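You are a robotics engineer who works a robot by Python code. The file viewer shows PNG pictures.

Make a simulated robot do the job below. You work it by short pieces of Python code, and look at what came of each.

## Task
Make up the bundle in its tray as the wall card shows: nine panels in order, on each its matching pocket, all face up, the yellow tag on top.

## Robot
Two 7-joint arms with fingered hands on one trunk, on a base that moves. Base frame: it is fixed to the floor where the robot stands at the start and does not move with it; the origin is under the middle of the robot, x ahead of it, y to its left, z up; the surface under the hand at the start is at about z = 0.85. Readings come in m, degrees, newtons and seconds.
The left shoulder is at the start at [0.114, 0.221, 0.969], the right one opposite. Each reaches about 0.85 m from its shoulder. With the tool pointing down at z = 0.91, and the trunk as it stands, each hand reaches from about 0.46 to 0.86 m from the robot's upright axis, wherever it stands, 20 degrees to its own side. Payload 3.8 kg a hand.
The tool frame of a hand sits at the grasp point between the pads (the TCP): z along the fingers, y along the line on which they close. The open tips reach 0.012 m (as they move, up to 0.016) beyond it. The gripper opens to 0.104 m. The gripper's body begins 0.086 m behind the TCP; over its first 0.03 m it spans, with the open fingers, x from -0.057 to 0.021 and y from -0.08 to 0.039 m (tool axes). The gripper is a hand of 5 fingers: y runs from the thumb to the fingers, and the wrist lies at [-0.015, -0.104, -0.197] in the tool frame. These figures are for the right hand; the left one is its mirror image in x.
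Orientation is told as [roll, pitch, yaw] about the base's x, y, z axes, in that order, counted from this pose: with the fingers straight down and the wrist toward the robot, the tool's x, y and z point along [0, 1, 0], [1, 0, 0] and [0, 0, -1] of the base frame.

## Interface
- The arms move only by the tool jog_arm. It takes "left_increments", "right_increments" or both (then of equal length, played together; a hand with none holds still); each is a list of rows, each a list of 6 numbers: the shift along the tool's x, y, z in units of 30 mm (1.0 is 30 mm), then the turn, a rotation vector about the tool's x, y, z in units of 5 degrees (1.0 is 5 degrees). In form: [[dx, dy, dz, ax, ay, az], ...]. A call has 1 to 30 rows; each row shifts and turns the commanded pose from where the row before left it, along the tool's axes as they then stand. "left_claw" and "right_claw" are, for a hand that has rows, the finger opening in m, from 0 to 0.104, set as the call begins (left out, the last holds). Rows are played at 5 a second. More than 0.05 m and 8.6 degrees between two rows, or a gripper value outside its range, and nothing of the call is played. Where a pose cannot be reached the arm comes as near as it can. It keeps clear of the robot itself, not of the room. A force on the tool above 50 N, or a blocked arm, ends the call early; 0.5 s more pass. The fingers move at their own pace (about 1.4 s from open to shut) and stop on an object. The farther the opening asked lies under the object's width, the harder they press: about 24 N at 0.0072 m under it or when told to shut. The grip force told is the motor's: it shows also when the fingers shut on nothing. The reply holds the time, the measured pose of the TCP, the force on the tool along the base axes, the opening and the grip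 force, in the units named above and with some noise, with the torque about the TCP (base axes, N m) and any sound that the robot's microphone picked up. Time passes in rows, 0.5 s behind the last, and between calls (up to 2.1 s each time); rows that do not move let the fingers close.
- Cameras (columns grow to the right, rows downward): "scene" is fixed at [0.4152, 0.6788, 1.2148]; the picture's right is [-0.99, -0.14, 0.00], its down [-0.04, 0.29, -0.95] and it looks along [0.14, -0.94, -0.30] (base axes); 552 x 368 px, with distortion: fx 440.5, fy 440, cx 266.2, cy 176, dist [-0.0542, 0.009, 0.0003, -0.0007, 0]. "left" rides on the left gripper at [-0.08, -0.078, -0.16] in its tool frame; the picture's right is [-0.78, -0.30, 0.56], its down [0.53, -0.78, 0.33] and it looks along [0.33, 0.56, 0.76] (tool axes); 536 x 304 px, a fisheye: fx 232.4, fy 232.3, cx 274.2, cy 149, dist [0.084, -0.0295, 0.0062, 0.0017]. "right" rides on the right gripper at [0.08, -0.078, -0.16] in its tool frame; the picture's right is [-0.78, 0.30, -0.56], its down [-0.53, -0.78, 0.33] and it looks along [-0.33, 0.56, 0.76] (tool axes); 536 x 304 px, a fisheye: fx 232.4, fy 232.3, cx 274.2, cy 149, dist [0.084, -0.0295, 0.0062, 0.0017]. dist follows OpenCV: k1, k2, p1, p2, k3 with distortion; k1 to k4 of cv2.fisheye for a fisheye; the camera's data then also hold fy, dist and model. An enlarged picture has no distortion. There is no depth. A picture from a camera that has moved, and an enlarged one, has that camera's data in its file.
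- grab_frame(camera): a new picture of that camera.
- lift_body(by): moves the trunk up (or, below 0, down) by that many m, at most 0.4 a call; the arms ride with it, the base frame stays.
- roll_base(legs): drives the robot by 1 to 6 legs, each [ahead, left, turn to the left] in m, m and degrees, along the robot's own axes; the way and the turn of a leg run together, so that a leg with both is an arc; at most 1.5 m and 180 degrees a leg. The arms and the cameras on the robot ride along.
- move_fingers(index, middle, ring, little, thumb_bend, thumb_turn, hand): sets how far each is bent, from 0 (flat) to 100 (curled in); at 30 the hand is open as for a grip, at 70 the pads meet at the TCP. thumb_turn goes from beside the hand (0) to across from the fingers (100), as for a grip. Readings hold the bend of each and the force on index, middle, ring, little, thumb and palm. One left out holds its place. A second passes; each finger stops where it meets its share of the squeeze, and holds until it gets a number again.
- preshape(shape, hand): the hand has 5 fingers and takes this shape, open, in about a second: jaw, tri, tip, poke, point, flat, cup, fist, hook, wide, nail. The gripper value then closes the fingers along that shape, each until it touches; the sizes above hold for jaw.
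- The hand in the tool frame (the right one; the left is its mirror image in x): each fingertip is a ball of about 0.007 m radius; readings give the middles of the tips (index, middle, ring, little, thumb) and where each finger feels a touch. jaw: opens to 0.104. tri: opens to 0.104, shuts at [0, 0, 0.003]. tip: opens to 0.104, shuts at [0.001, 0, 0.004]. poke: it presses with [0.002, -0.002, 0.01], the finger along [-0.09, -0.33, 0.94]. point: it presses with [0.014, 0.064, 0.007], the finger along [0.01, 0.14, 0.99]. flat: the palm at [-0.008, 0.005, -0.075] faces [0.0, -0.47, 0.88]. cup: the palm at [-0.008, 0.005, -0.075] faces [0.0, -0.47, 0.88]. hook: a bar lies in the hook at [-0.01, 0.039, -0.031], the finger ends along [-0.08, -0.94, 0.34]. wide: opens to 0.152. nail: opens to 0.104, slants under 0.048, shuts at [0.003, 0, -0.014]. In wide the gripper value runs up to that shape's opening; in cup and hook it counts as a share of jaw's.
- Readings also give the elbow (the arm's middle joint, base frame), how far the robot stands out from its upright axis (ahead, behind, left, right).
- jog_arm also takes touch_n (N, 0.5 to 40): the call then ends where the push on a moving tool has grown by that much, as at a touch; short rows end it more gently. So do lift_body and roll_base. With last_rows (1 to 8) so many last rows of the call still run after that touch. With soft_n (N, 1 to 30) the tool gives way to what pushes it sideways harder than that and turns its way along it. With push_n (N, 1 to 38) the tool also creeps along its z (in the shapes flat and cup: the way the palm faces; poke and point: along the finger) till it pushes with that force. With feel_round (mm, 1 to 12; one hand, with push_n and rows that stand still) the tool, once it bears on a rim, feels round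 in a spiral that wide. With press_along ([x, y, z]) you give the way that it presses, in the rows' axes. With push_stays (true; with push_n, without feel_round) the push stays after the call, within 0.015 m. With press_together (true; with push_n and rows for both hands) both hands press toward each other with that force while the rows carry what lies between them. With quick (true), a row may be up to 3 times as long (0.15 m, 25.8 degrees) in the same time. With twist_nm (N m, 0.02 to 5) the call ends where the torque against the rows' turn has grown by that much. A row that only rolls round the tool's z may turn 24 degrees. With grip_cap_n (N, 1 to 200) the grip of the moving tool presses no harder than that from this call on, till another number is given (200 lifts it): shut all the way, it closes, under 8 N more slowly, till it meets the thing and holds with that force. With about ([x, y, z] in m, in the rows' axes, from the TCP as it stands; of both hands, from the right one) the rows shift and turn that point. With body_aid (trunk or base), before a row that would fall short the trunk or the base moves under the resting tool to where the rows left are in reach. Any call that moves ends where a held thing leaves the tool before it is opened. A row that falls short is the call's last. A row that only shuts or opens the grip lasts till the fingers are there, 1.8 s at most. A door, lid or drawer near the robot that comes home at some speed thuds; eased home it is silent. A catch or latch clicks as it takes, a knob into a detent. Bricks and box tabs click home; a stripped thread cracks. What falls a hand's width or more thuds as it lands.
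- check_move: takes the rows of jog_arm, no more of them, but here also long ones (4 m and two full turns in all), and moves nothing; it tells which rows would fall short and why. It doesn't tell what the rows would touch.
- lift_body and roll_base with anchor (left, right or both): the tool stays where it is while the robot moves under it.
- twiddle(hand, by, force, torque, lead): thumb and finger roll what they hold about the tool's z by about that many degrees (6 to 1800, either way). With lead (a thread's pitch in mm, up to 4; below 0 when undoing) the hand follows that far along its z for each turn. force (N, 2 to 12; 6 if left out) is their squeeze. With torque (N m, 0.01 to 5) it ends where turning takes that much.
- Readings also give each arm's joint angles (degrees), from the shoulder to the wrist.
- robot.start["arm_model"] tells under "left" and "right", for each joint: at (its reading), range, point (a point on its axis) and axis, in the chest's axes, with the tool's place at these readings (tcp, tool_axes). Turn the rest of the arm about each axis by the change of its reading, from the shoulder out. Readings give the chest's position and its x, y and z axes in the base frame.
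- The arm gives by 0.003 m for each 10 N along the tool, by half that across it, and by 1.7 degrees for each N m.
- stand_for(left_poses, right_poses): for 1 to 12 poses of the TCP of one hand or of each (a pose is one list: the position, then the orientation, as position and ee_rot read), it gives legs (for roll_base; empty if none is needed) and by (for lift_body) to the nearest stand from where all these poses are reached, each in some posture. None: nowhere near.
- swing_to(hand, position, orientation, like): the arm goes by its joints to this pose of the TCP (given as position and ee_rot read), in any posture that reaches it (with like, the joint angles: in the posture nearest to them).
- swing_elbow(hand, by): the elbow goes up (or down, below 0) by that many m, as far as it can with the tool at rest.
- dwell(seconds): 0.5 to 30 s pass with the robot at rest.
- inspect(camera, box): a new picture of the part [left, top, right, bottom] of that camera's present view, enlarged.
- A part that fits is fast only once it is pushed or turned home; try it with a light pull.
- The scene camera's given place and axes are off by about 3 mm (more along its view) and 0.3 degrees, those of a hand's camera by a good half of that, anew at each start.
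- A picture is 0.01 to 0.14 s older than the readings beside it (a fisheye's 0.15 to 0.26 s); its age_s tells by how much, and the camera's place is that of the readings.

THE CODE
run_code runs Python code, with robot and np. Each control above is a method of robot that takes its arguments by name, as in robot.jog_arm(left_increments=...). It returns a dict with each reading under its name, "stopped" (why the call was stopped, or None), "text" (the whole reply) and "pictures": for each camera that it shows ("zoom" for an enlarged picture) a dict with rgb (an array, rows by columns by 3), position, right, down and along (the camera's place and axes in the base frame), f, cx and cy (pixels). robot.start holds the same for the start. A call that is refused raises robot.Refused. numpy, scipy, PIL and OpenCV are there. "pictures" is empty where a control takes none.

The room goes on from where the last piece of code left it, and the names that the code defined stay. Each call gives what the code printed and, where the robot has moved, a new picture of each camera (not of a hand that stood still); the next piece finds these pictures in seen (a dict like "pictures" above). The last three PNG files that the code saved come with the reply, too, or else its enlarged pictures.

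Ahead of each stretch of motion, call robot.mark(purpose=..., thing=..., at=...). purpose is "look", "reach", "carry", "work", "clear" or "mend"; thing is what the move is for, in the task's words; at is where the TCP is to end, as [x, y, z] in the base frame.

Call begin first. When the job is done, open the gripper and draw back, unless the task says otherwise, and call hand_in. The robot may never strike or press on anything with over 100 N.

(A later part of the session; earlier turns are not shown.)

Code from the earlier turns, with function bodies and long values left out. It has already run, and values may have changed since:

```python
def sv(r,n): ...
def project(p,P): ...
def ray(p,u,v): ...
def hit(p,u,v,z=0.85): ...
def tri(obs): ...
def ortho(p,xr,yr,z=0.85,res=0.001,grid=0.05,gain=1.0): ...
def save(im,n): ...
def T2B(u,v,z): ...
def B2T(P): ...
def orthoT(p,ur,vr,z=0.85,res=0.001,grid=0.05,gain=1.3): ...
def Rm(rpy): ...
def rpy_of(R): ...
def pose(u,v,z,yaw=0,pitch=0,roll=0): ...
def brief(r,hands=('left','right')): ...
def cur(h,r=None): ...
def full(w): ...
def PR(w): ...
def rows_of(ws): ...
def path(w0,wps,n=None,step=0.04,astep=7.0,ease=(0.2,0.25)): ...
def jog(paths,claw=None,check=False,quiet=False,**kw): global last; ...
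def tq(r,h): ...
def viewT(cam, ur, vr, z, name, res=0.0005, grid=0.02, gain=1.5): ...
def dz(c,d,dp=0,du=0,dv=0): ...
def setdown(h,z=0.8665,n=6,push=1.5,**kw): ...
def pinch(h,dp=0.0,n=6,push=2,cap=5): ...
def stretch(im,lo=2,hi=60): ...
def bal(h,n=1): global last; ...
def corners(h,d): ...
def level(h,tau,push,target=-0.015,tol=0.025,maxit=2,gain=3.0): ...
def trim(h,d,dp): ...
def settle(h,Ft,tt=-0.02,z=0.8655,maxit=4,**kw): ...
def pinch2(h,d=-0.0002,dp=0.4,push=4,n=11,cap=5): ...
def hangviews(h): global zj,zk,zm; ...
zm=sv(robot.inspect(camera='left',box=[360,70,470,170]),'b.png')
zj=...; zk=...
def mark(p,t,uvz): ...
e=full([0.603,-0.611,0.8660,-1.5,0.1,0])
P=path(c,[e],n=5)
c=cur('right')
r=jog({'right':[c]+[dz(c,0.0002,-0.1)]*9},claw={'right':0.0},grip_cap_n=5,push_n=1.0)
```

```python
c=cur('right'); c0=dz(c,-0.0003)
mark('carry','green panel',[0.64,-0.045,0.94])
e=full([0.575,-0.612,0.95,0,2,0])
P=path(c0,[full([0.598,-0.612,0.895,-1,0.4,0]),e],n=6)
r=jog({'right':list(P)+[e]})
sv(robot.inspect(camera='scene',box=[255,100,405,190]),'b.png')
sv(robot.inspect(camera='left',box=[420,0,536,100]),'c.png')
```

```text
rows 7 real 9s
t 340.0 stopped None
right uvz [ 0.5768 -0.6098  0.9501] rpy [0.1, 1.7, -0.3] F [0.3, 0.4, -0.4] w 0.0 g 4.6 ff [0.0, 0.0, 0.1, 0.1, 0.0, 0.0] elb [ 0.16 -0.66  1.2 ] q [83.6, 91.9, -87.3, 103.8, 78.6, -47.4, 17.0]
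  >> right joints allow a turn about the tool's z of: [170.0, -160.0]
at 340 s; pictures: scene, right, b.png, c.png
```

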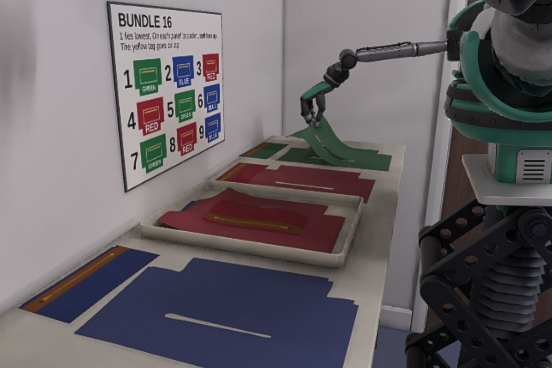

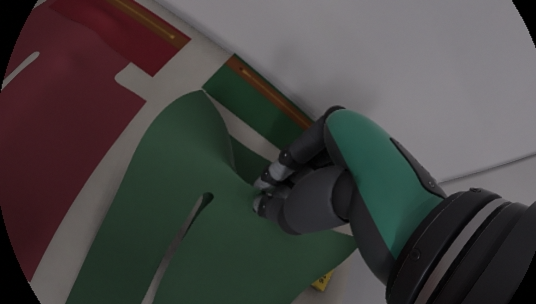

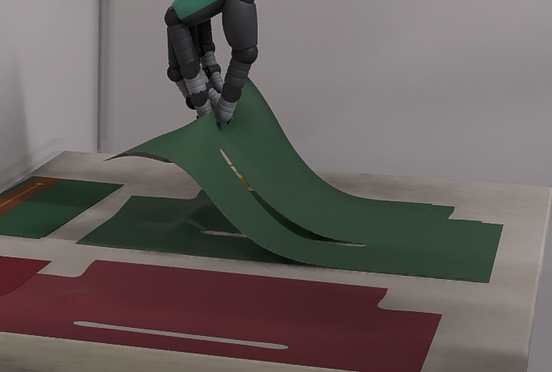

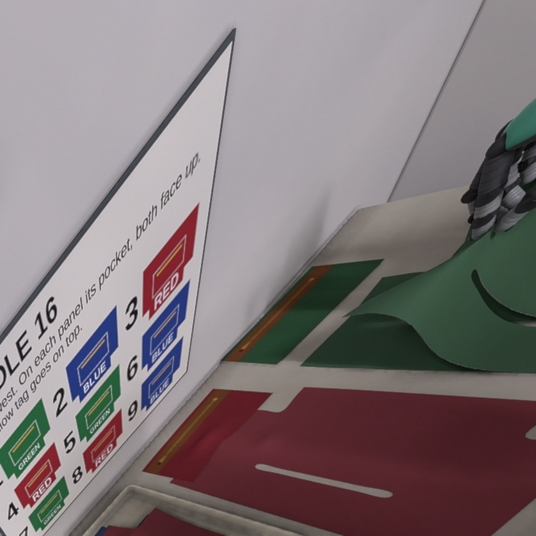

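```python
c=cur('right')
e=full([0.385,-0.02,1.18,10,14,0])
P=path(c,[full([0.51,-0.612,1.06,0,6,0]),full([0.42,-0.60,1.17,0,10,0]),full([0.39,-0.50,1.19,2,12,0]),full([0.385,-0.25,1.19,6,14,0]),e],step=0.035)
print(len(P))
print(jog({'right':list(P)},check=True))
```

```text
32
Traceback (most recent call last):
  File "code170", line 6, in <module>
    print(jog({'right':list(P)},check=True))
          ~~~^^^^^^^^^^^^^^^^^^^^^^^^^^^^^^
  File "code15", line 33, in jog
    if check: return robot.check_move(**a)['text']
                     ~~~~~~~~~~~~~~~~^^^^^
Refused: the rows must be a list of 1 to 30 entries
at 340 s; pictures: none, as the robot has not moved
```

```python
P=path(c,[full([0.51,-0.612,1.06,0,6,0]),full([0.42,-0.60,1.17,0,10,0]),full([0.39,-0.50,1.19,2,12,0]),full([0.385,-0.25,1.19,6,14,0]),e],n=29)
t=jog({'right':list(P)},check=True); print(t)
if 'short' not in t or 'no row' in t.lower() or 'none' in t.lower():
    r=jog({'right':list(P)+[e]})
    hangviews('right')
```

```text
every row is in reach
right fingertips at the last pose, as now bent (base frame): [[0.376, -0.08, 1.174], [0.375, -0.097, 1.175], [0.374, -0.114, 1.179], [0.38, -0.129, 1.19], [0.362, -0.086, 1.178]]
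rows 30 real 35s
t 346.5 stopped None
right uvz [ 0.3845 -0.0227  1.1794] rpy [-0.2, 14.0, 10.2] F [0.3, 1.2, 0.3] w 0.0 g 4.7 ff [0.0, 0.0, 0.0, 0.0, 0.0, 0.0] elb [ 0.38 -0.37  1.36] q [125.2, 5.0, -79.8, 103.9, 99.6, -94.9, 91.1]
  >> right joints allow a turn about the tool's z of: [70.0, -180.0]
at 347 s; pictures: scene, right, a.png, c.png, b.png
```

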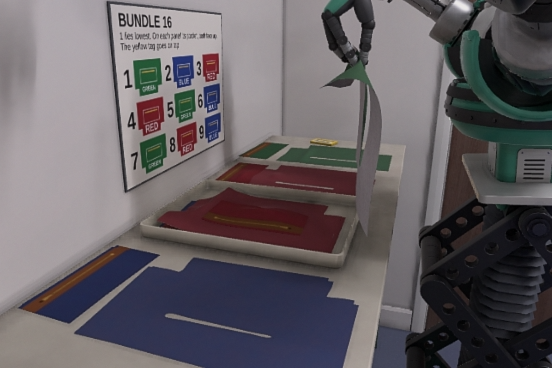

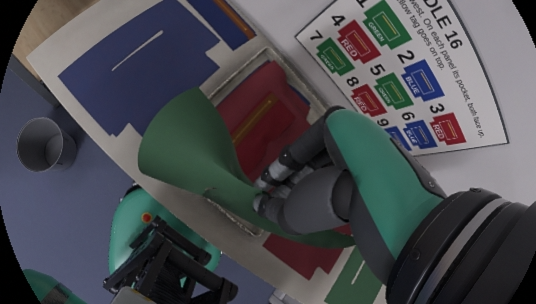

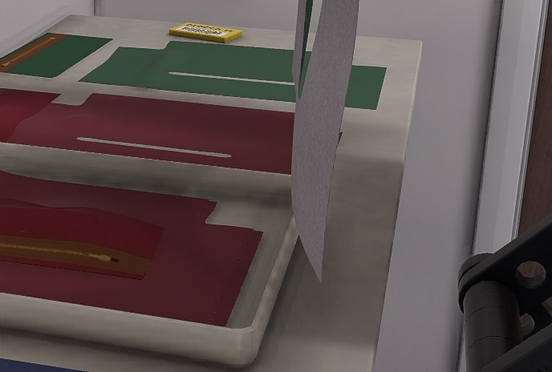

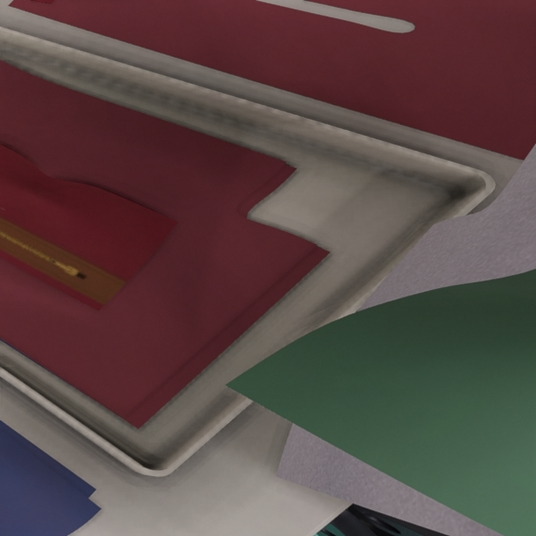

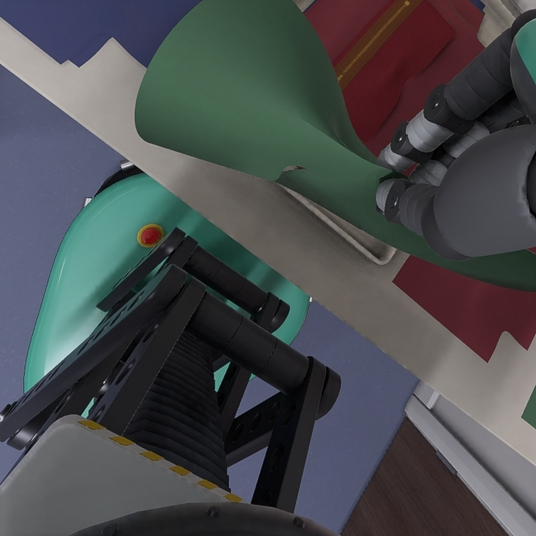

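```python
for z_ in (zk,zj,zm): print(z_['position'],z_['rgb'].shape)
corners('right',{'BL':[(zk,322,283),(zj,280,478)]})
corners('right',{'BR?':[(zk,292,200),(zj,425,225)]})
sv(robot.inspect(camera='left',box=[440,90,536,250]),'c.png')
sv(robot.inspect(camera='scene',box=[300,40,420,250]),'b.png')
```

```text
[0.4152 0.6788 1.2148] (372, 552, 3)
[ 0.3373 -0.007   1.3523] (536, 536, 3)
[0.4931 0.089  1.4615] (536, 536, 3)
BL [ 0.262 -0.179  0.857] [-0.123 -0.156 -0.322] [0.1066 0.1066]
BR? [ 0.414 -0.217  0.857] [ 0.029 -0.194 -0.322] [0.027 0.027]
at 347 s; pictures: c.png, b.png
```

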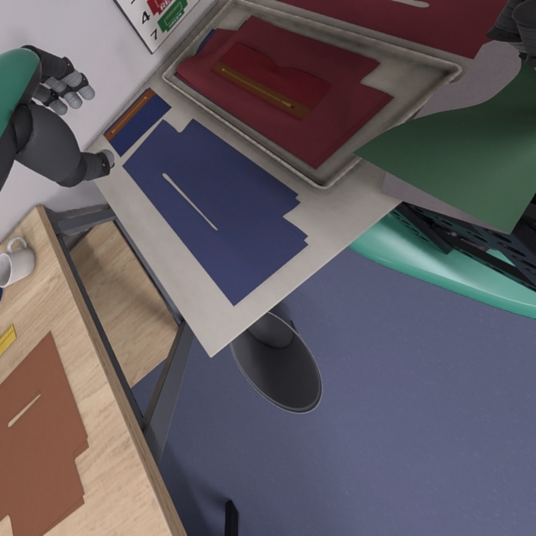

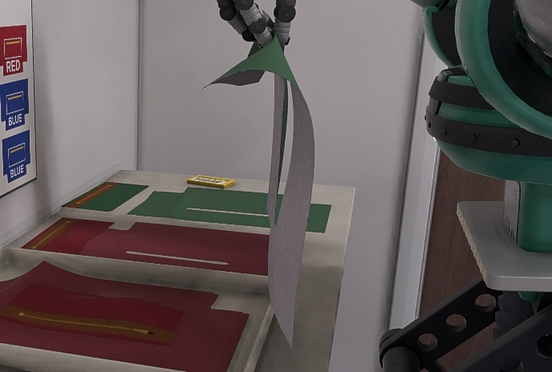

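```python
corners('right',{'BL':[(zk,322,283),(zm,280,478)],'BR?':[(zk,292,200),(zm,425,225)]})
for p in [(425,225),(470,215),(400,260),(360,310)]:
    print(p,[np.round(B2T(*hit(zm,p[0],p[1],z)),3) for z in (0.90,0.93,0.96)])
sv(robot.inspect(camera='scene',box=[335,150,395,245]),'b.png')
sv(robot.inspect(camera='left',box=[490,90,536,170]),'c.png')
```

```text
BL [0.341 0.048 0.898] [-0.044  0.071 -0.281] [0.002 0.002]
BR? [ 0.379 -0.15   0.878] [-0.005 -0.127 -0.302] [0.0012 0.0012]
Traceback (most recent call last):
  File "code173", line 4, in <module>
    print(p,[np.round(B2T(*hit(zm,p[0],p[1],z)),3) for z in (0.90,0.93,0.96)])
                      ~~~^^^^^^^^^^^^^^^^^^^^^^
TypeError: B2T() takes 1 positional argument but 3 were given
at 347 s; pictures: none, as the robot has not moved
```

```python
a=robot.inspect(camera='scene',box=[335,150,395,245])['pictures']['zoom']; save(a['rgb'],'b.png')
b=robot.inspect(camera='left',box=[476,105,536,185])['pictures']['zoom']; save(np.clip(b['rgb']*1.4,0,255).astype(np.uint8),'c.png')
g=robot.grab_frame(camera='left')['pictures']['left']; save(g['rgb'],'a.png')
```

```text
at 347 s; pictures: b.png, c.png, a.png
```

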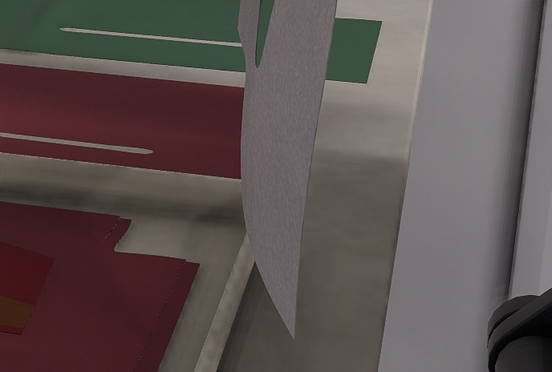

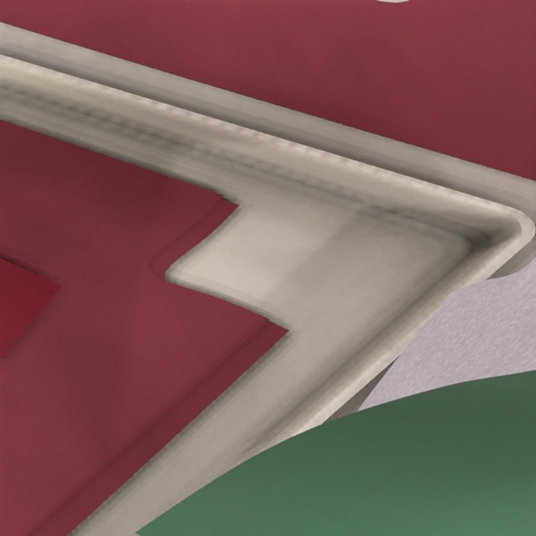

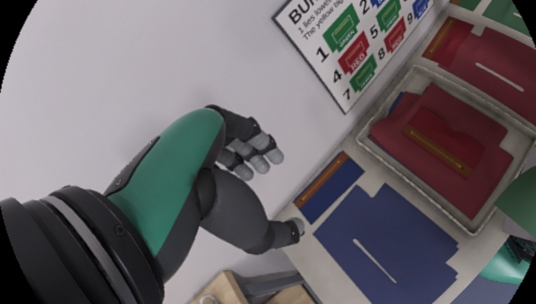

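```python
print(np.round(B2T(hit(b,450,290,0.898)),3))
c=cur('right')
W=[full([0.366,-0.02,1.172,4,16,0]),full([0.364,-0.018,1.145,1,17,0]),full([0.415,-0.02,1.128,1,14,0]),full([0.47,-0.025,1.088,0,9,0]),full([0.525,-0.032,1.03,0,2,0])]
P=path(c,W,n=17)
r=jog({'right':list(P)+[W[-1]]})
sv(robot.inspect(camera='scene',box=[200,80,400,280]),'b.png')
viewT('left',(0.32,0.78),(-0.22,0.12),0.87,'c.png',res=0.0007,grid=0.04,gain=1.8)
viewT('right',(0.32,0.62),(-0.22,0.12),0.875,'a.png',res=0.0007,grid=0.04,gain=1.8)
```

```text
[ 0.377 -0.142  0.898]
rows 18 real 17s
t 351.0 stopped None
right uvz [ 0.5248 -0.0302  1.0273] rpy [0.2, 2.2, -0.3] F [-0.3, -0.1, 0.3] w 0.0 g 5.1 ff [0.0, 0.0, 0.0, 0.0, 0.1, 0.0] elb [ 0.41 -0.36  1.3 ] q [116.6, 4.3, -103.6, 101.2, 74.0, -78.9, 100.8]
  >> right joints allow a turn about the tool's z of: [80.0, -180.0]
at 351 s; pictures: scene, right, b.png, c.png, a.png
```

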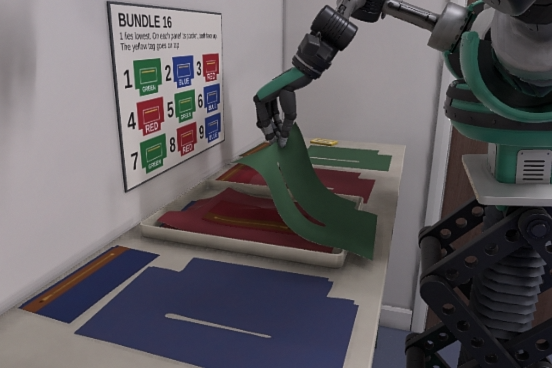

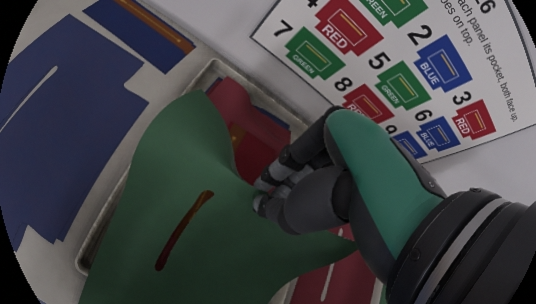

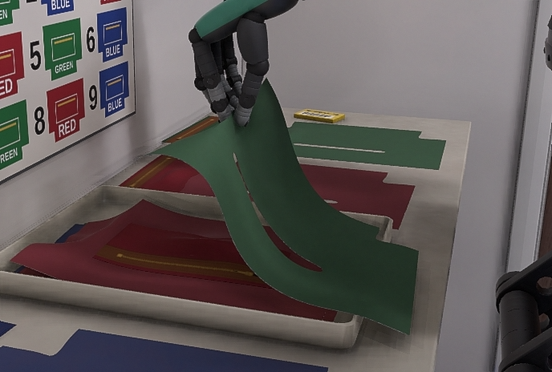

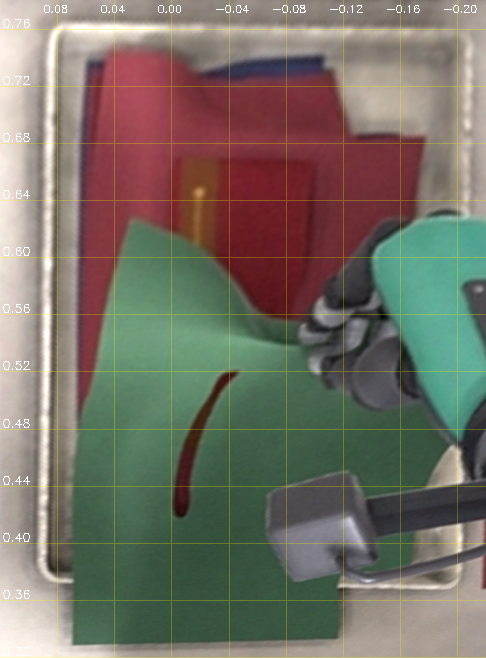

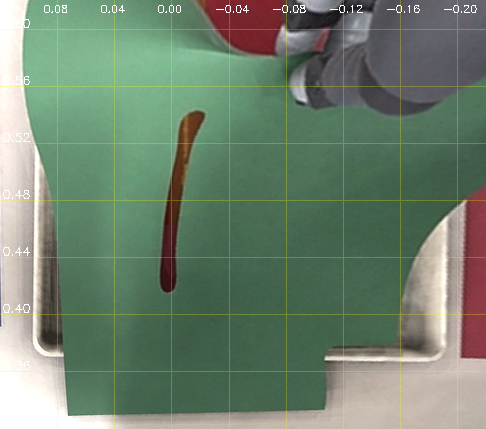

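```python
c=cur('right')
W=[full([0.565,-0.037,1.022,0,-3,0]),full([0.60,-0.043,0.995,0,-9,0])]
P=path(c,W,n=7)
r=jog({'right':list(P)+[W[-1]]})
sv(robot.inspect(camera='scene',box=[150,100,390,280]),'b.png')
viewT('left',(0.32,0.78),(-0.22,0.12),0.87,'c.png',res=0.0007,grid=0.04,gain=1.8)
viewT('right',(0.32,0.62),(-0.22,0.12),0.868,'a.png',res=0.0007,grid=0.04,gain=1.8)
```

```text
rows 8 real 16s
t 352.9 stopped None
right uvz [ 0.5988 -0.0431  0.9968] rpy [0.0, -9.1, 0.1] F [0.1, 0.3, 0.2] w 0.0 g 4.9 ff [0.0, 0.1, 0.1, 0.0, 0.0, 0.1] elb [ 0.42 -0.36  1.29] q [113.6, 3.9, -111.9, 96.8, 58.5, -72.5, 103.4]
  >> right joints allow a turn about the tool's z of: [80.0, -60.0]
at 353 s; pictures: scene, right, b.png, c.png, a.png
```

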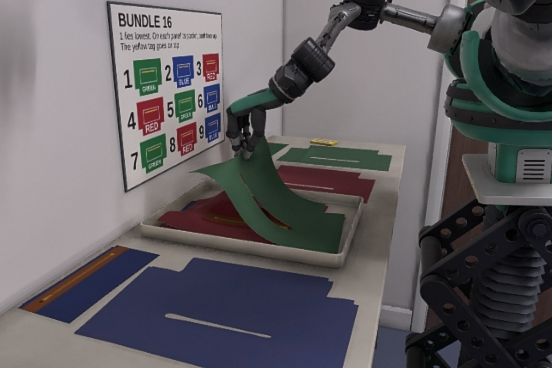

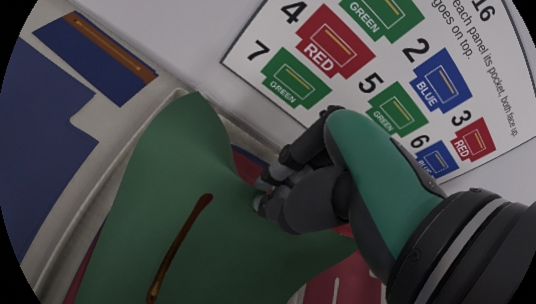

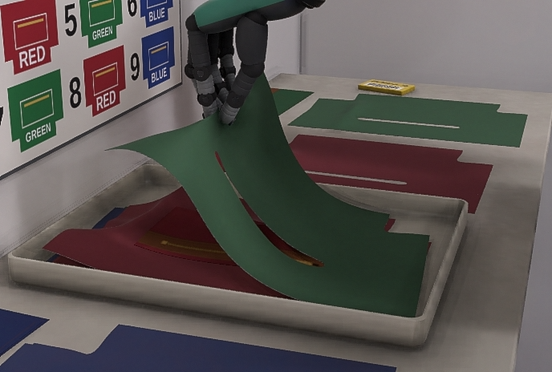

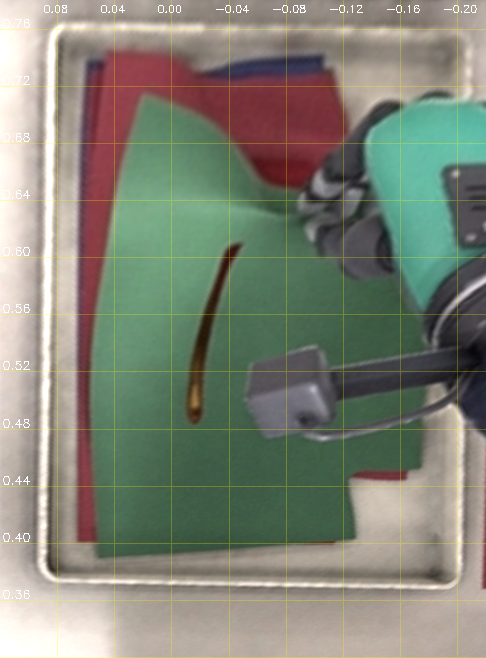

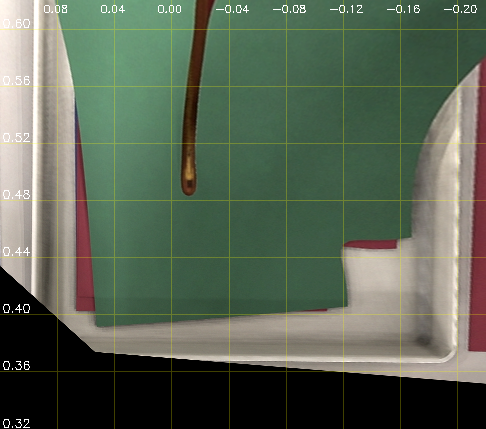

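```python
c=cur('right')
W=[full([0.626,-0.047,0.968,0,-19,-4]),full([0.646,-0.049,0.941,0,-29,-9])]
P=path(c,W,n=7)
r=jog({'right':list(P)+[W[-1]]})
sv(robot.inspect(camera='scene',box=[130,120,370,280]),'b.png')
viewT('left',(0.32,0.78),(-0.22,0.12),0.87,'c.png',res=0.0007,grid=0.04,gain=1.8)
```

```text
rows 8 real 11s
t 354.7 stopped None
right uvz [ 0.6447 -0.0509  0.94  ] rpy [-9.3, -29.1, 0.2] F [0.9, -0.1, -0.7] w 0.0 g 4.8 ff [0.0, 0.1, 0.0, 0.0, 0.1, 0.1] elb [ 0.42 -0.32  1.21] q [100.1, -4.4, -118.5, 87.4, 31.0, -84.7, 109.9]
  >> right joints allow a turn about the tool's z of: [60.0, -80.0]
at 355 s; pictures: scene, right, b.png, c.png
```

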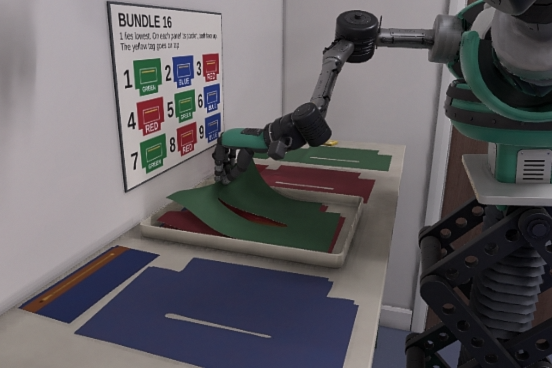

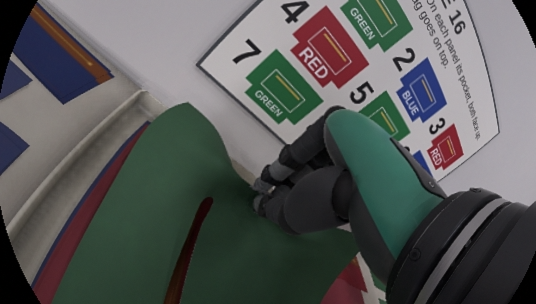

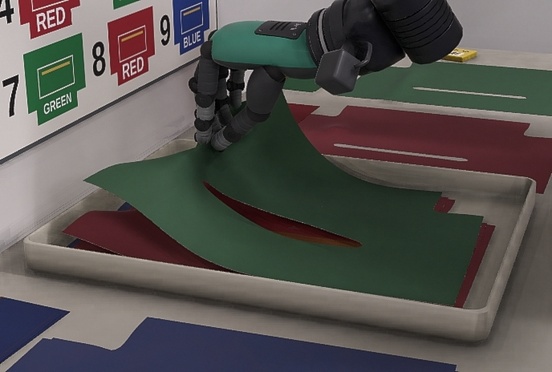

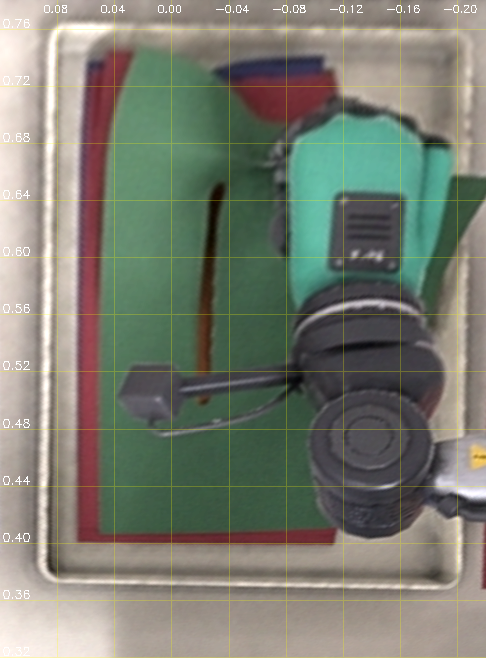

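```python
c=cur('right')
e=c.copy(); e[1]=-0.039; e[0]=0.641; e[2]=0.938
r=jog({'right':list(path(c,[e],n=3))+[e]},quiet=True)
mark('clear','green panel',[0.62,-0.15,1.0])
e2=full([0.62,-0.15,1.01,0,-15,-4])
r=jog({'right':[e,e,e,e]+list(path(e,[dz(e,0.035,0,-0.003),e2],n=7))},claw={'right':0.05},grip_cap_n=200)
sv(robot.inspect(camera='scene',box=[130,150,370,280]),'b.png')
viewT('left',(0.36,0.78),(-0.22,0.12),0.875,'c.png',res=0.0007,grid=0.04,gain=1.8)
viewT('right',(0.36,0.78),(-0.22,0.12),0.875,'a.png',res=0.0007,grid=0.04,gain=1.8)
```

```text
rows 11 real 15s
t 359.2 stopped None
right uvz [ 0.6231 -0.1496  1.0111] rpy [-3.8, -14.9, 0.1] F [-0.2, 0.1, 0.2] w 0.0498 g 0.1 ff [0.1, 0.0, 0.0, 0.0, 0.0, 0.0] elb [ 0.41 -0.47  1.21] q [97.3, 25.7, -96.8, 110.1, 37.8, -85.0, 89.2]
  >> right joints allow a turn about the tool's z of: [100.0, -230.0]
at 359 s; pictures: scene, right, b.png, c.png, a.png
```

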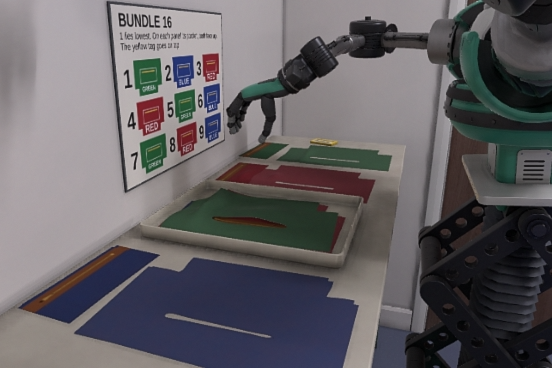

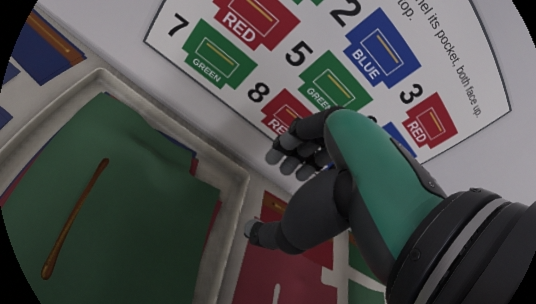

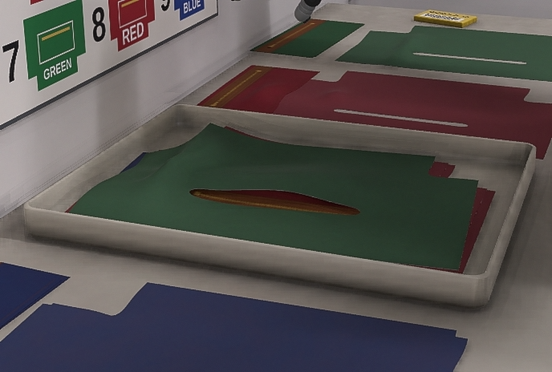

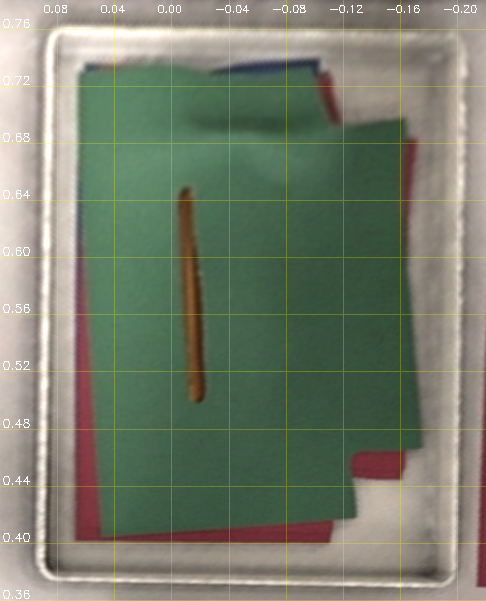

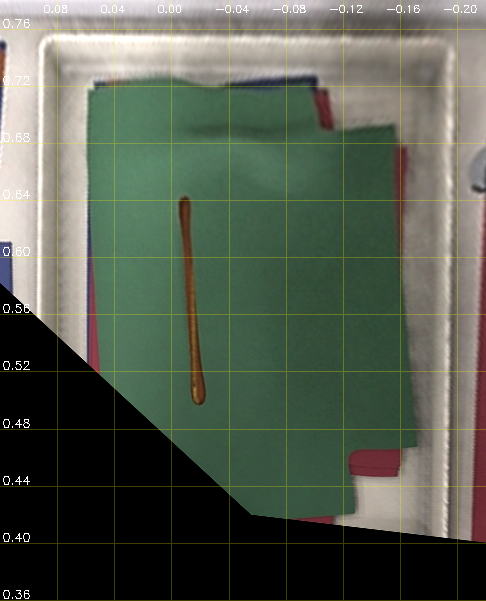

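```python
c=cur('right')
e=full([0.724,-0.613,0.882,-4,0.1,0])
mark('reach','green pocket',[0.727,-0.613,0.864])
P=path(c,[full([0.66,-0.38,0.99,-2,-6,-1]),full([0.712,-0.585,0.925,-4,0,0]),e])
r=jog({'right':list(P)+[e]},claw={'right':0.040})
viewT('right',(0.64,0.80),(-0.76,-0.47),0.853,'a.png',res=0.0005,grid=0.02,gain=2.2)
sv(robot.inspect(camera='scene',box=[232,130,302,175]),'b.png')
viewT('left',(0.60,0.80),(-0.80,-0.44),0.853,'c.png',res=0.0006,grid=0.02,gain=2)
```

```text
rows 17 real 9s
t 362.9 stopped None
right uvz [ 0.7225 -0.613   0.8816] rpy [0.1, -0.2, -3.9] F [0.4, -0.3, -0.4] w 0.0402 g 0.1 ff [0.0, 0.0, 0.1, 0.1, 0.0, 0.1] elb [ 0.3  -0.61  1.17] q [85.7, 60.6, -98.4, 64.3, 85.2, -36.6, 12.8]
  >> right joints allow a turn about the tool's z of: [90.0, -40.0]
at 363 s; pictures: scene, right, a.png, b.png, c.png
```

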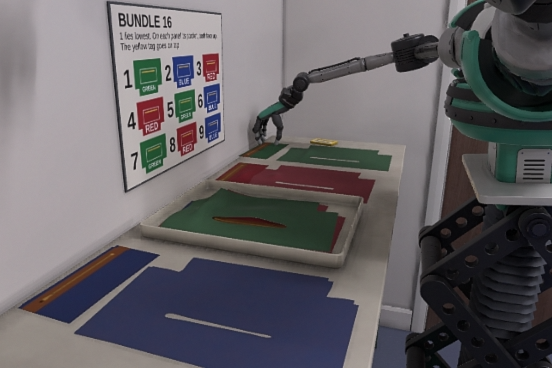

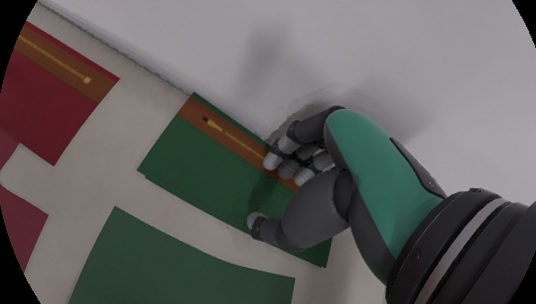

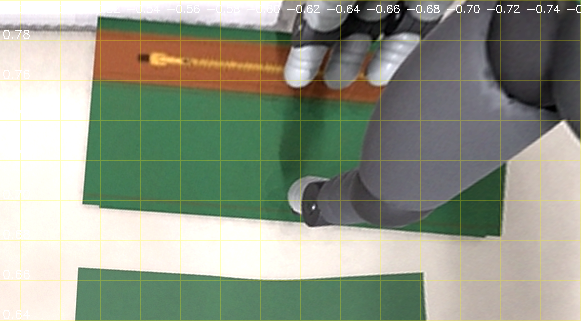

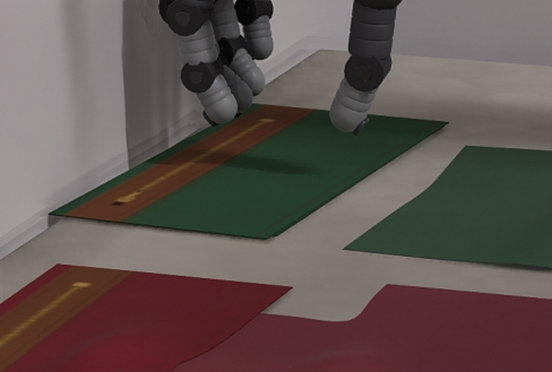

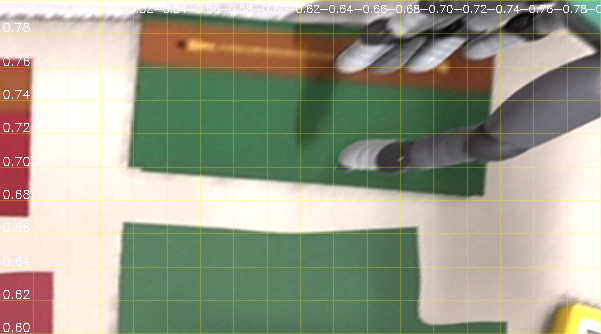

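```python
c=cur('right')
e=full([0.729,-0.613,0.8655,-4,0.0,0])
P=path(c,[e],n=4)
r=jog({'right':list(P)+[e]*5},push_n=1.7)
tq(r,'right'); print(cur('right')); print(bal('right'))
```

```text
rows 9 real 8s
t 364.9 stopped None
right uvz [ 0.7293 -0.6135  0.863 ] rpy [-0.1, 0.1, -4.0] F [0.1, -0.5, 2.4] w 0.0403 g 0.0 ff [0.1, 0.1, 0.0, 0.0, 0.0, 0.0] elb [ 0.31 -0.6   1.16] q [83.0, 57.4, -97.7, 59.4, 87.0, -35.0, 10.3]
  >> left_mean force: [-0.26, 0.04, 0.29]
  >> right_mean force: [0.03, -0.06, 1.25]
  >> right joints allow a turn about the tool's z of: [90.0, -30.0]
  tau(uvz) [-0.006 -0.082 -0.01 ] F(uvz) [ 0.18 -0.48  2.4 ] tips [[26.5, 4.5], [26.8, 3.9], [-27.7, 2.6]]
[ 0.72926919 -0.61352406  0.863      -4.          0.1        -0.1       ]
tau_v [np.float64(-0.082), np.float64(-0.057)] Fz [2.4, 2.44] pitch 0.1
(np.float64(-0.06982960038967448), 2.44)
at 365 s; pictures: scene, right
```

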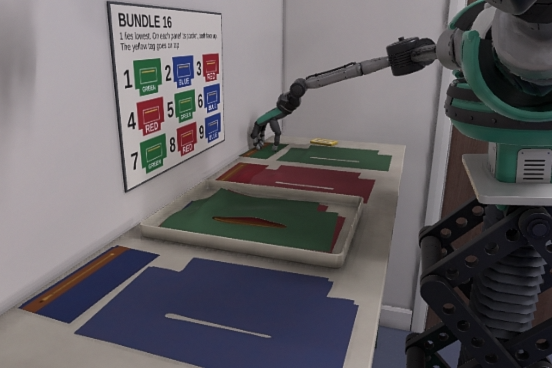

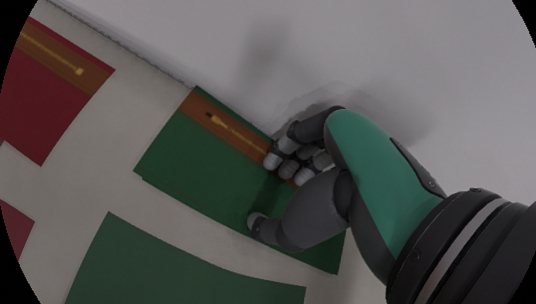

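```python
t,F=trim('right',0.0,-0.6)
if t<-0.035: t,F=trim('right',0.0,-0.4)
print(cur('right'))
```

```text
tau_v [np.float64(0.012), np.float64(-0.013)] Fz [2.0, 1.46] pitch 0.0
[ 0.72887503 -0.61359215  0.8631     -4.4         0.          0.        ]
at 367 s; pictures: scene
```

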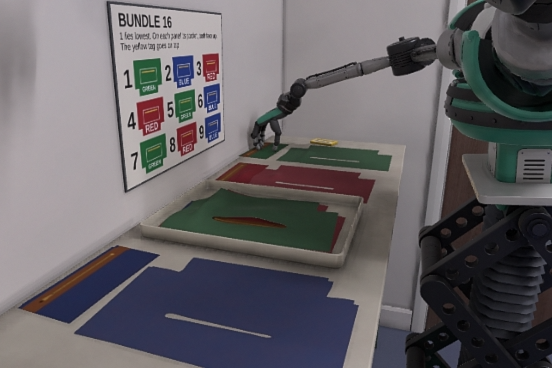

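```python
c=cur('right')
r=jog({'right':[c]+[dz(c,0.0,0.08)]*8},claw={'right':0.0},grip_cap_n=5,push_n=2.0)
tq(r,'right'); print(cur('right'))
viewT('right',(0.64,0.80),(-0.76,-0.47),0.853,'a.png',res=0.0005,grid=0.02,gain=2.2)
sv(robot.inspect(camera='scene',box=[232,130,302,175]),'b.png')
viewT('left',(0.60,0.80),(-0.80,-0.44),0.853,'c.png',res=0.0006,grid=0.02,gain=2)
```

```text
rows 8 real 14s
t 368.6 stopped None
right uvz [ 0.7286 -0.6142  0.8641] rpy [0.0, 0.0, -4.4] F [0.0, 0.1, 1.2] w 0.0003 g 5.7 ff [0.0, 0.0, 0.0, 0.0, 0.0, 0.0] elb [ 0.31 -0.6   1.16] q [83.1, 57.7, -97.7, 59.9, 86.4, -34.9, 11.2]
  >> left_mean force: [0.01, -0.2, -0.01]
  >> right_mean force: [-0.19, 0.15, 2.7]
  >> right joints allow a turn about the tool's z of: [90.0, 0.0]
  tau(uvz) [-0.008 -0.012  0.02 ] F(uvz) [-0.02  0.1   1.2 ] tips [[3.5, 4.4], [1.6, 5.5], [-7.1, 3.5]]
[ 0.72856597 -0.61415293  0.8641     -4.4         0.          0.        ]
at 369 s; pictures: scene, right, a.png, b.png, c.png
```

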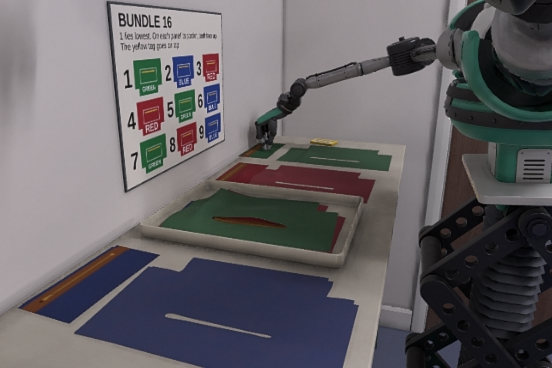

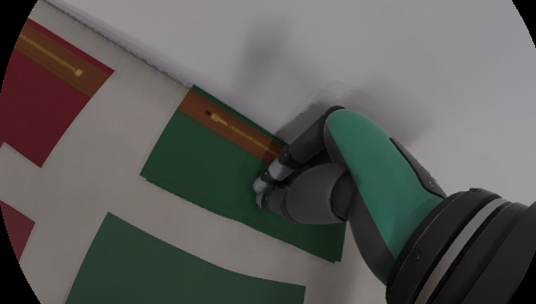

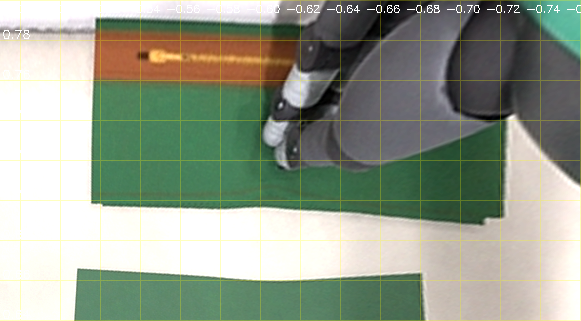

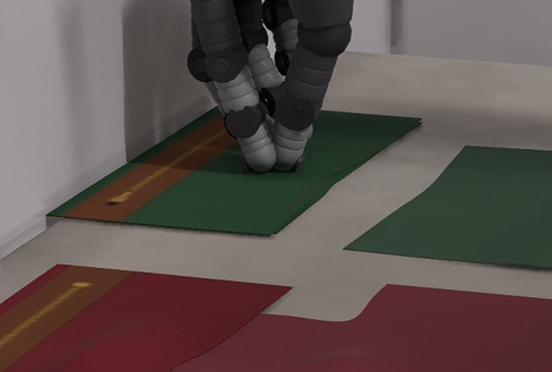

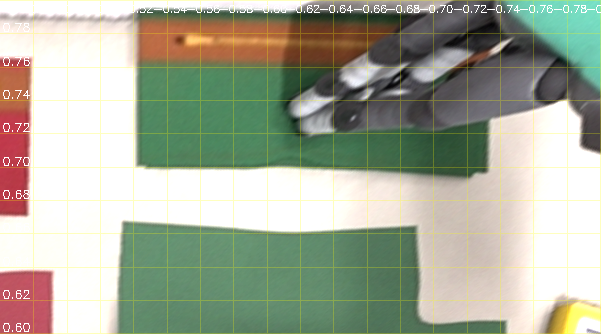

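```python
c=cur('right')
mark('mend','green pocket',[0.732,-0.613,0.864])
w1=dz(c,0.004); 
r=jog({'right':[dz(c,-0.0003),dz(c,0.002),w1]},quiet=True)
w2=full([0.7315,-0.613,0.8675,-1.5,0.0,0])
r=jog({'right':[w1]+list(path(w1,[w2],n=2))+[w2]*3},claw={'right':0.039},grip_cap_n=200,quiet=True)
e=w2.copy(); e[2]=0.8650
r=jog({'right':[w2,e]+[e]*6},push_n=3.0)
tq(r,'right'); print(cur('right')); print(bal('right'))
viewT('right',(0.64,0.80),(-0.76,-0.47),0.853,'a.png',res=0.0005,grid=0.02,gain=2.2)
```

```text
rows 7 real 9s
t 373.8 stopped None
right uvz [ 0.7302 -0.6126  0.8635] rpy [0.0, -0.3, -1.7] F [-0.1, -0.4, 3.3] w 0.0387 g 0.1 ff [0.1, 0.0, 0.0, 0.1, 0.0, 0.0] elb [ 0.32 -0.6   1.16] q [81.8, 57.0, -95.8, 58.0, 90.0, -34.8, 4.6]
  >> left_mean force: [0.05, -0.08, 0.02]
  >> right_mean force: [0.25, -0.09, 2.48]
  >> right joints allow a turn about the tool's z of: [90.0, -30.0]
  tau(uvz) [ 0.013 -0.018 -0.02 ] F(uvz) [-0.03 -0.41  3.3 ] tips [[27.5, 3.8], [27.2, 3.9], [-26.4, 2.8]]
[ 0.730234   -0.61264705  0.8635     -1.7        -0.3         0.        ]
tau_v [np.float64(-0.018), np.float64(0.012)] Fz [3.3, 4.16] pitch -0.2
(np.float64(-0.0032249445007571254), 4.16)
at 374 s; pictures: scene, right, a.png
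```

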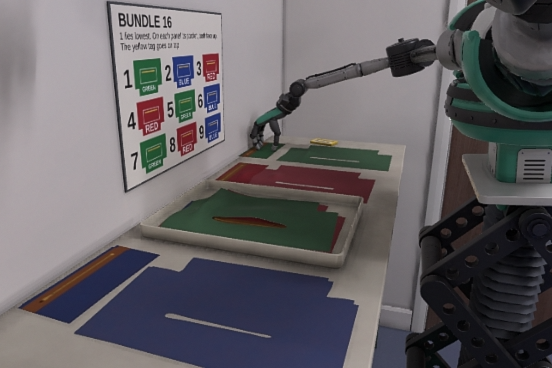

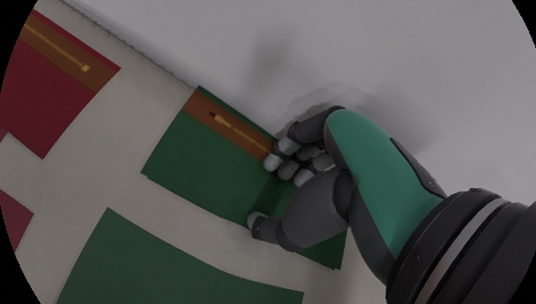

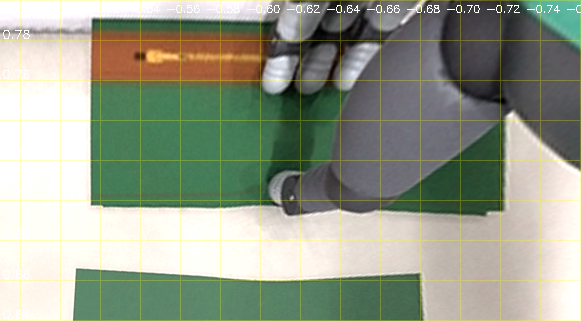

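```python
c=cur('right')
r=jog({'right':[c]+[dz(c,0.0,0.05*min(i+1,4)) for i in range(8)]},claw={'right':0.0},grip_cap_n=5,push_n=3.0)
tq(r,'right'); print(cur('right'))
viewT('right',(0.64,0.80),(-0.76,-0.47),0.853,'a.png',res=0.0005,grid=0.02,gain=2.2)
sv(robot.inspect(camera='scene',box=[232,130,302,175]),'b.png')
viewT('left',(0.60,0.80),(-0.80,-0.44),0.853,'c.png',res=0.0006,grid=0.02,gain=2)
```

```text
rows 8 real 13s
t 376.4 stopped None
right uvz [ 0.7318 -0.6111  0.8637] rpy [0.0, -0.2, -1.7] F [0.1, 1.3, 3.8] w 0.0002 g 4.7 ff [0.0, 0.0, 0.0, 0.0, 0.1, 0.0] elb [ 0.31 -0.6   1.16] q [81.9, 56.9, -95.7, 57.8, 90.1, -35.1, 4.5]
  >> left_mean force: [-0.18, 0.22, -0.12]
  >> right_mean force: [-0.1, 0.28, 4.02]
  >> right joints allow a turn about the tool's z of: [90.0, -30.0]
  tau(uvz) [-0.028  0.046 -0.01 ] F(uvz) [-0.12  1.3   3.8 ] tips [[2.9, 4.5], [2.9, 5.0], [-9.3, 4.2]]
[ 0.73178646 -0.61105964  0.8637     -1.7        -0.2         0.        ]
at 376 s; pictures: scene, right, a.png, b.png, c.png
```

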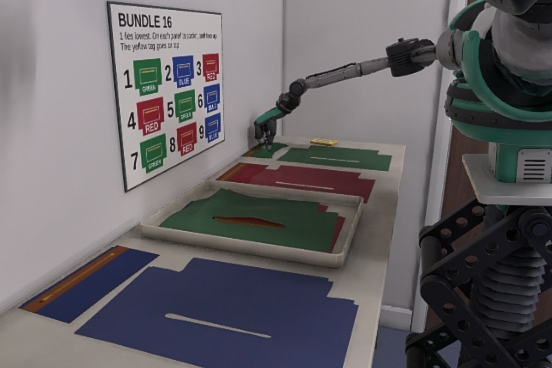

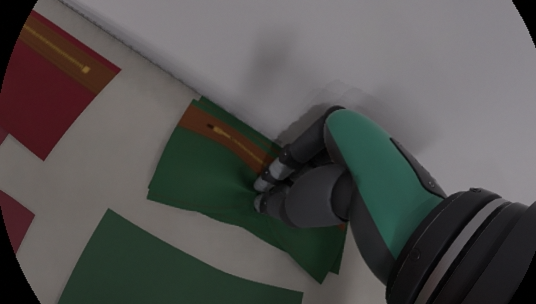

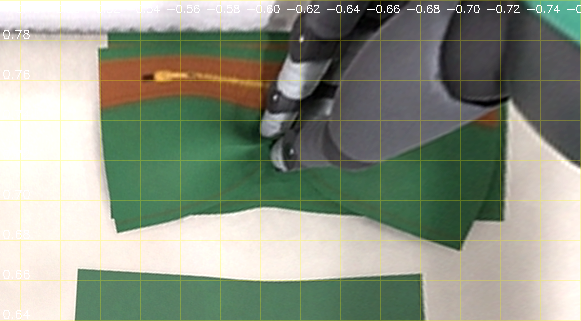

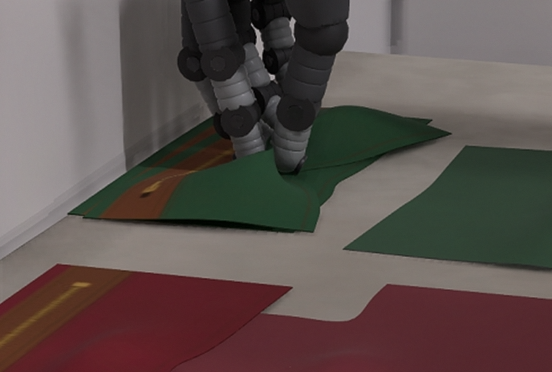

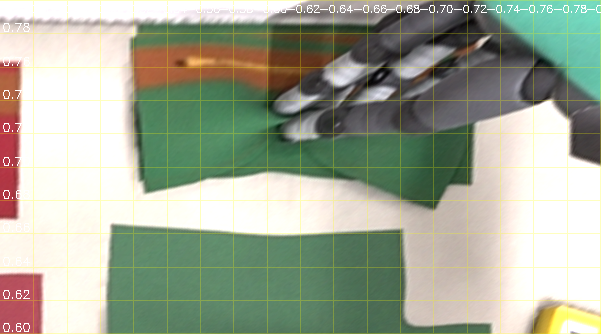

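```python
c=cur('right'); c0=dz(c,-0.0008)
w=full([0.712,-0.60,0.93,4,0,0])
mark('carry','green pocket',[0.567,-0.042,0.93])
r=jog({'right':list(path(c0,[dz(c,0.02,0,-0.002),w],n=6))+[w]})
tq(r,'right'); print(cur('right'))
sv(robot.inspect(camera='scene',box=[222,115,312,175]),'b.png')
viewT('left',(0.60,0.80),(-0.80,-0.44),0.853,'c.png',res=0.0006,grid=0.02,gain=2)
```

```text
rows 7 real 12s
t 377.9 stopped None
right uvz [ 0.7121 -0.6021  0.9302] rpy [0.0, 0.0, 4.4] F [-0.1, 0.2, 0.5] w 0.0002 g 5.1 ff [0.0, 0.1, 0.0, 0.0, 0.1, 0.0] elb [ 0.28 -0.62  1.18] q [87.3, 64.9, -92.5, 69.7, 89.5, -43.3, 1.1]
  >> right joints allow a turn about the tool's z of: [110.0, -40.0]
  tau(uvz) [-0.003  0.02  -0.02 ] F(uvz) [-0.13  0.18  0.5 ] tips [[2.9, 4.5], [2.9, 5.0], [-9.3, 4.2]]
[ 0.7120711  -0.60208441  0.9302      4.4         0.          0.        ]
at 378 s; pictures: scene, right, b.png, c.png
```

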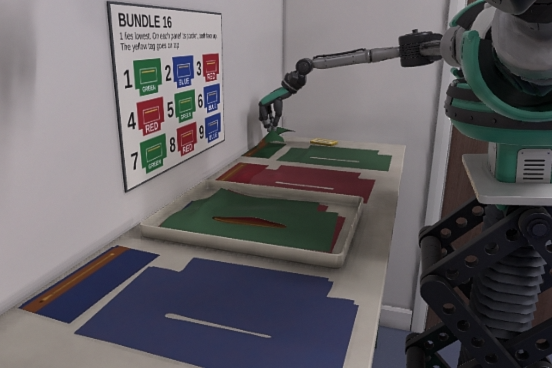

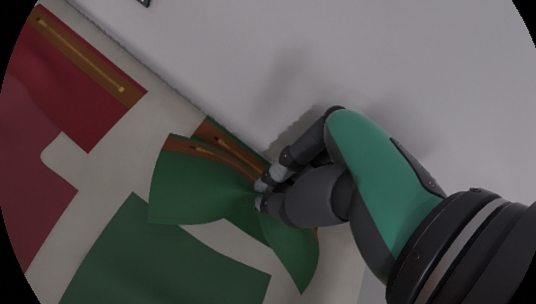

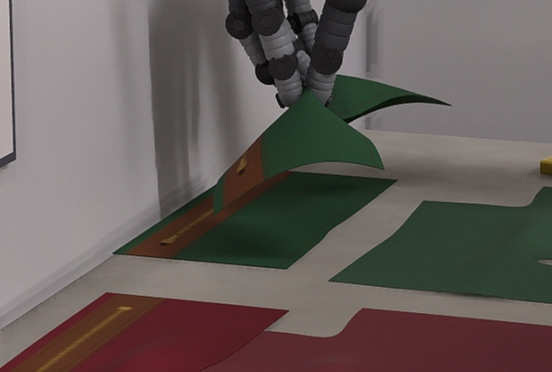

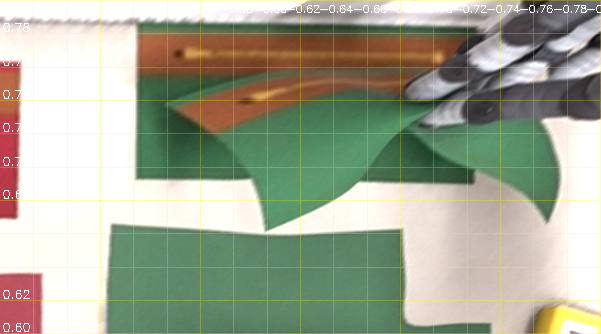

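```python
c=cur('right')
e=full([0.566,-0.030,0.960,101,-13,0])
P=path(c,[full([0.67,-0.48,0.98,25,0,0]),full([0.60,-0.20,0.995,72,-4,0]),e],astep=7.0)
print(len(P))
r=jog({'right':list(P)+[P[-1]]})
zs=robot.inspect(camera='scene',box=[190,150,320,237])['pictures']['zoom']; save(zs['rgb'],'a.png')
zl=robot.inspect(camera='left',box=[380,60,520,200])['pictures']['zoom']; save(np.clip(zl['rgb']*1.7,0,255).astype(np.uint8),'b.png')
viewT('left',(0.36,0.78),(-0.22,0.12),0.905,'c.png',res=0.0007,grid=0.04,gain=1.8)
```

```text
20
rows 20 real 23s
t 382.2 stopped None
right uvz [ 0.5669 -0.0289  0.9572] rpy [0.3, -12.8, 100.6] F [0.0, 0.8, -0.2] w 0.0002 g 4.8 ff [0.1, 0.1, 0.0, 0.0, 0.0, 0.0] elb [ 0.41 -0.43  1.14] q [80.2, 17.7, -82.7, 76.4, 114.9, -55.4, -55.2]
  >> right joints allow a turn about the tool's z of: [30.0, -60.0]
at 382 s; pictures: scene, right, a.png, b.png, c.png
```

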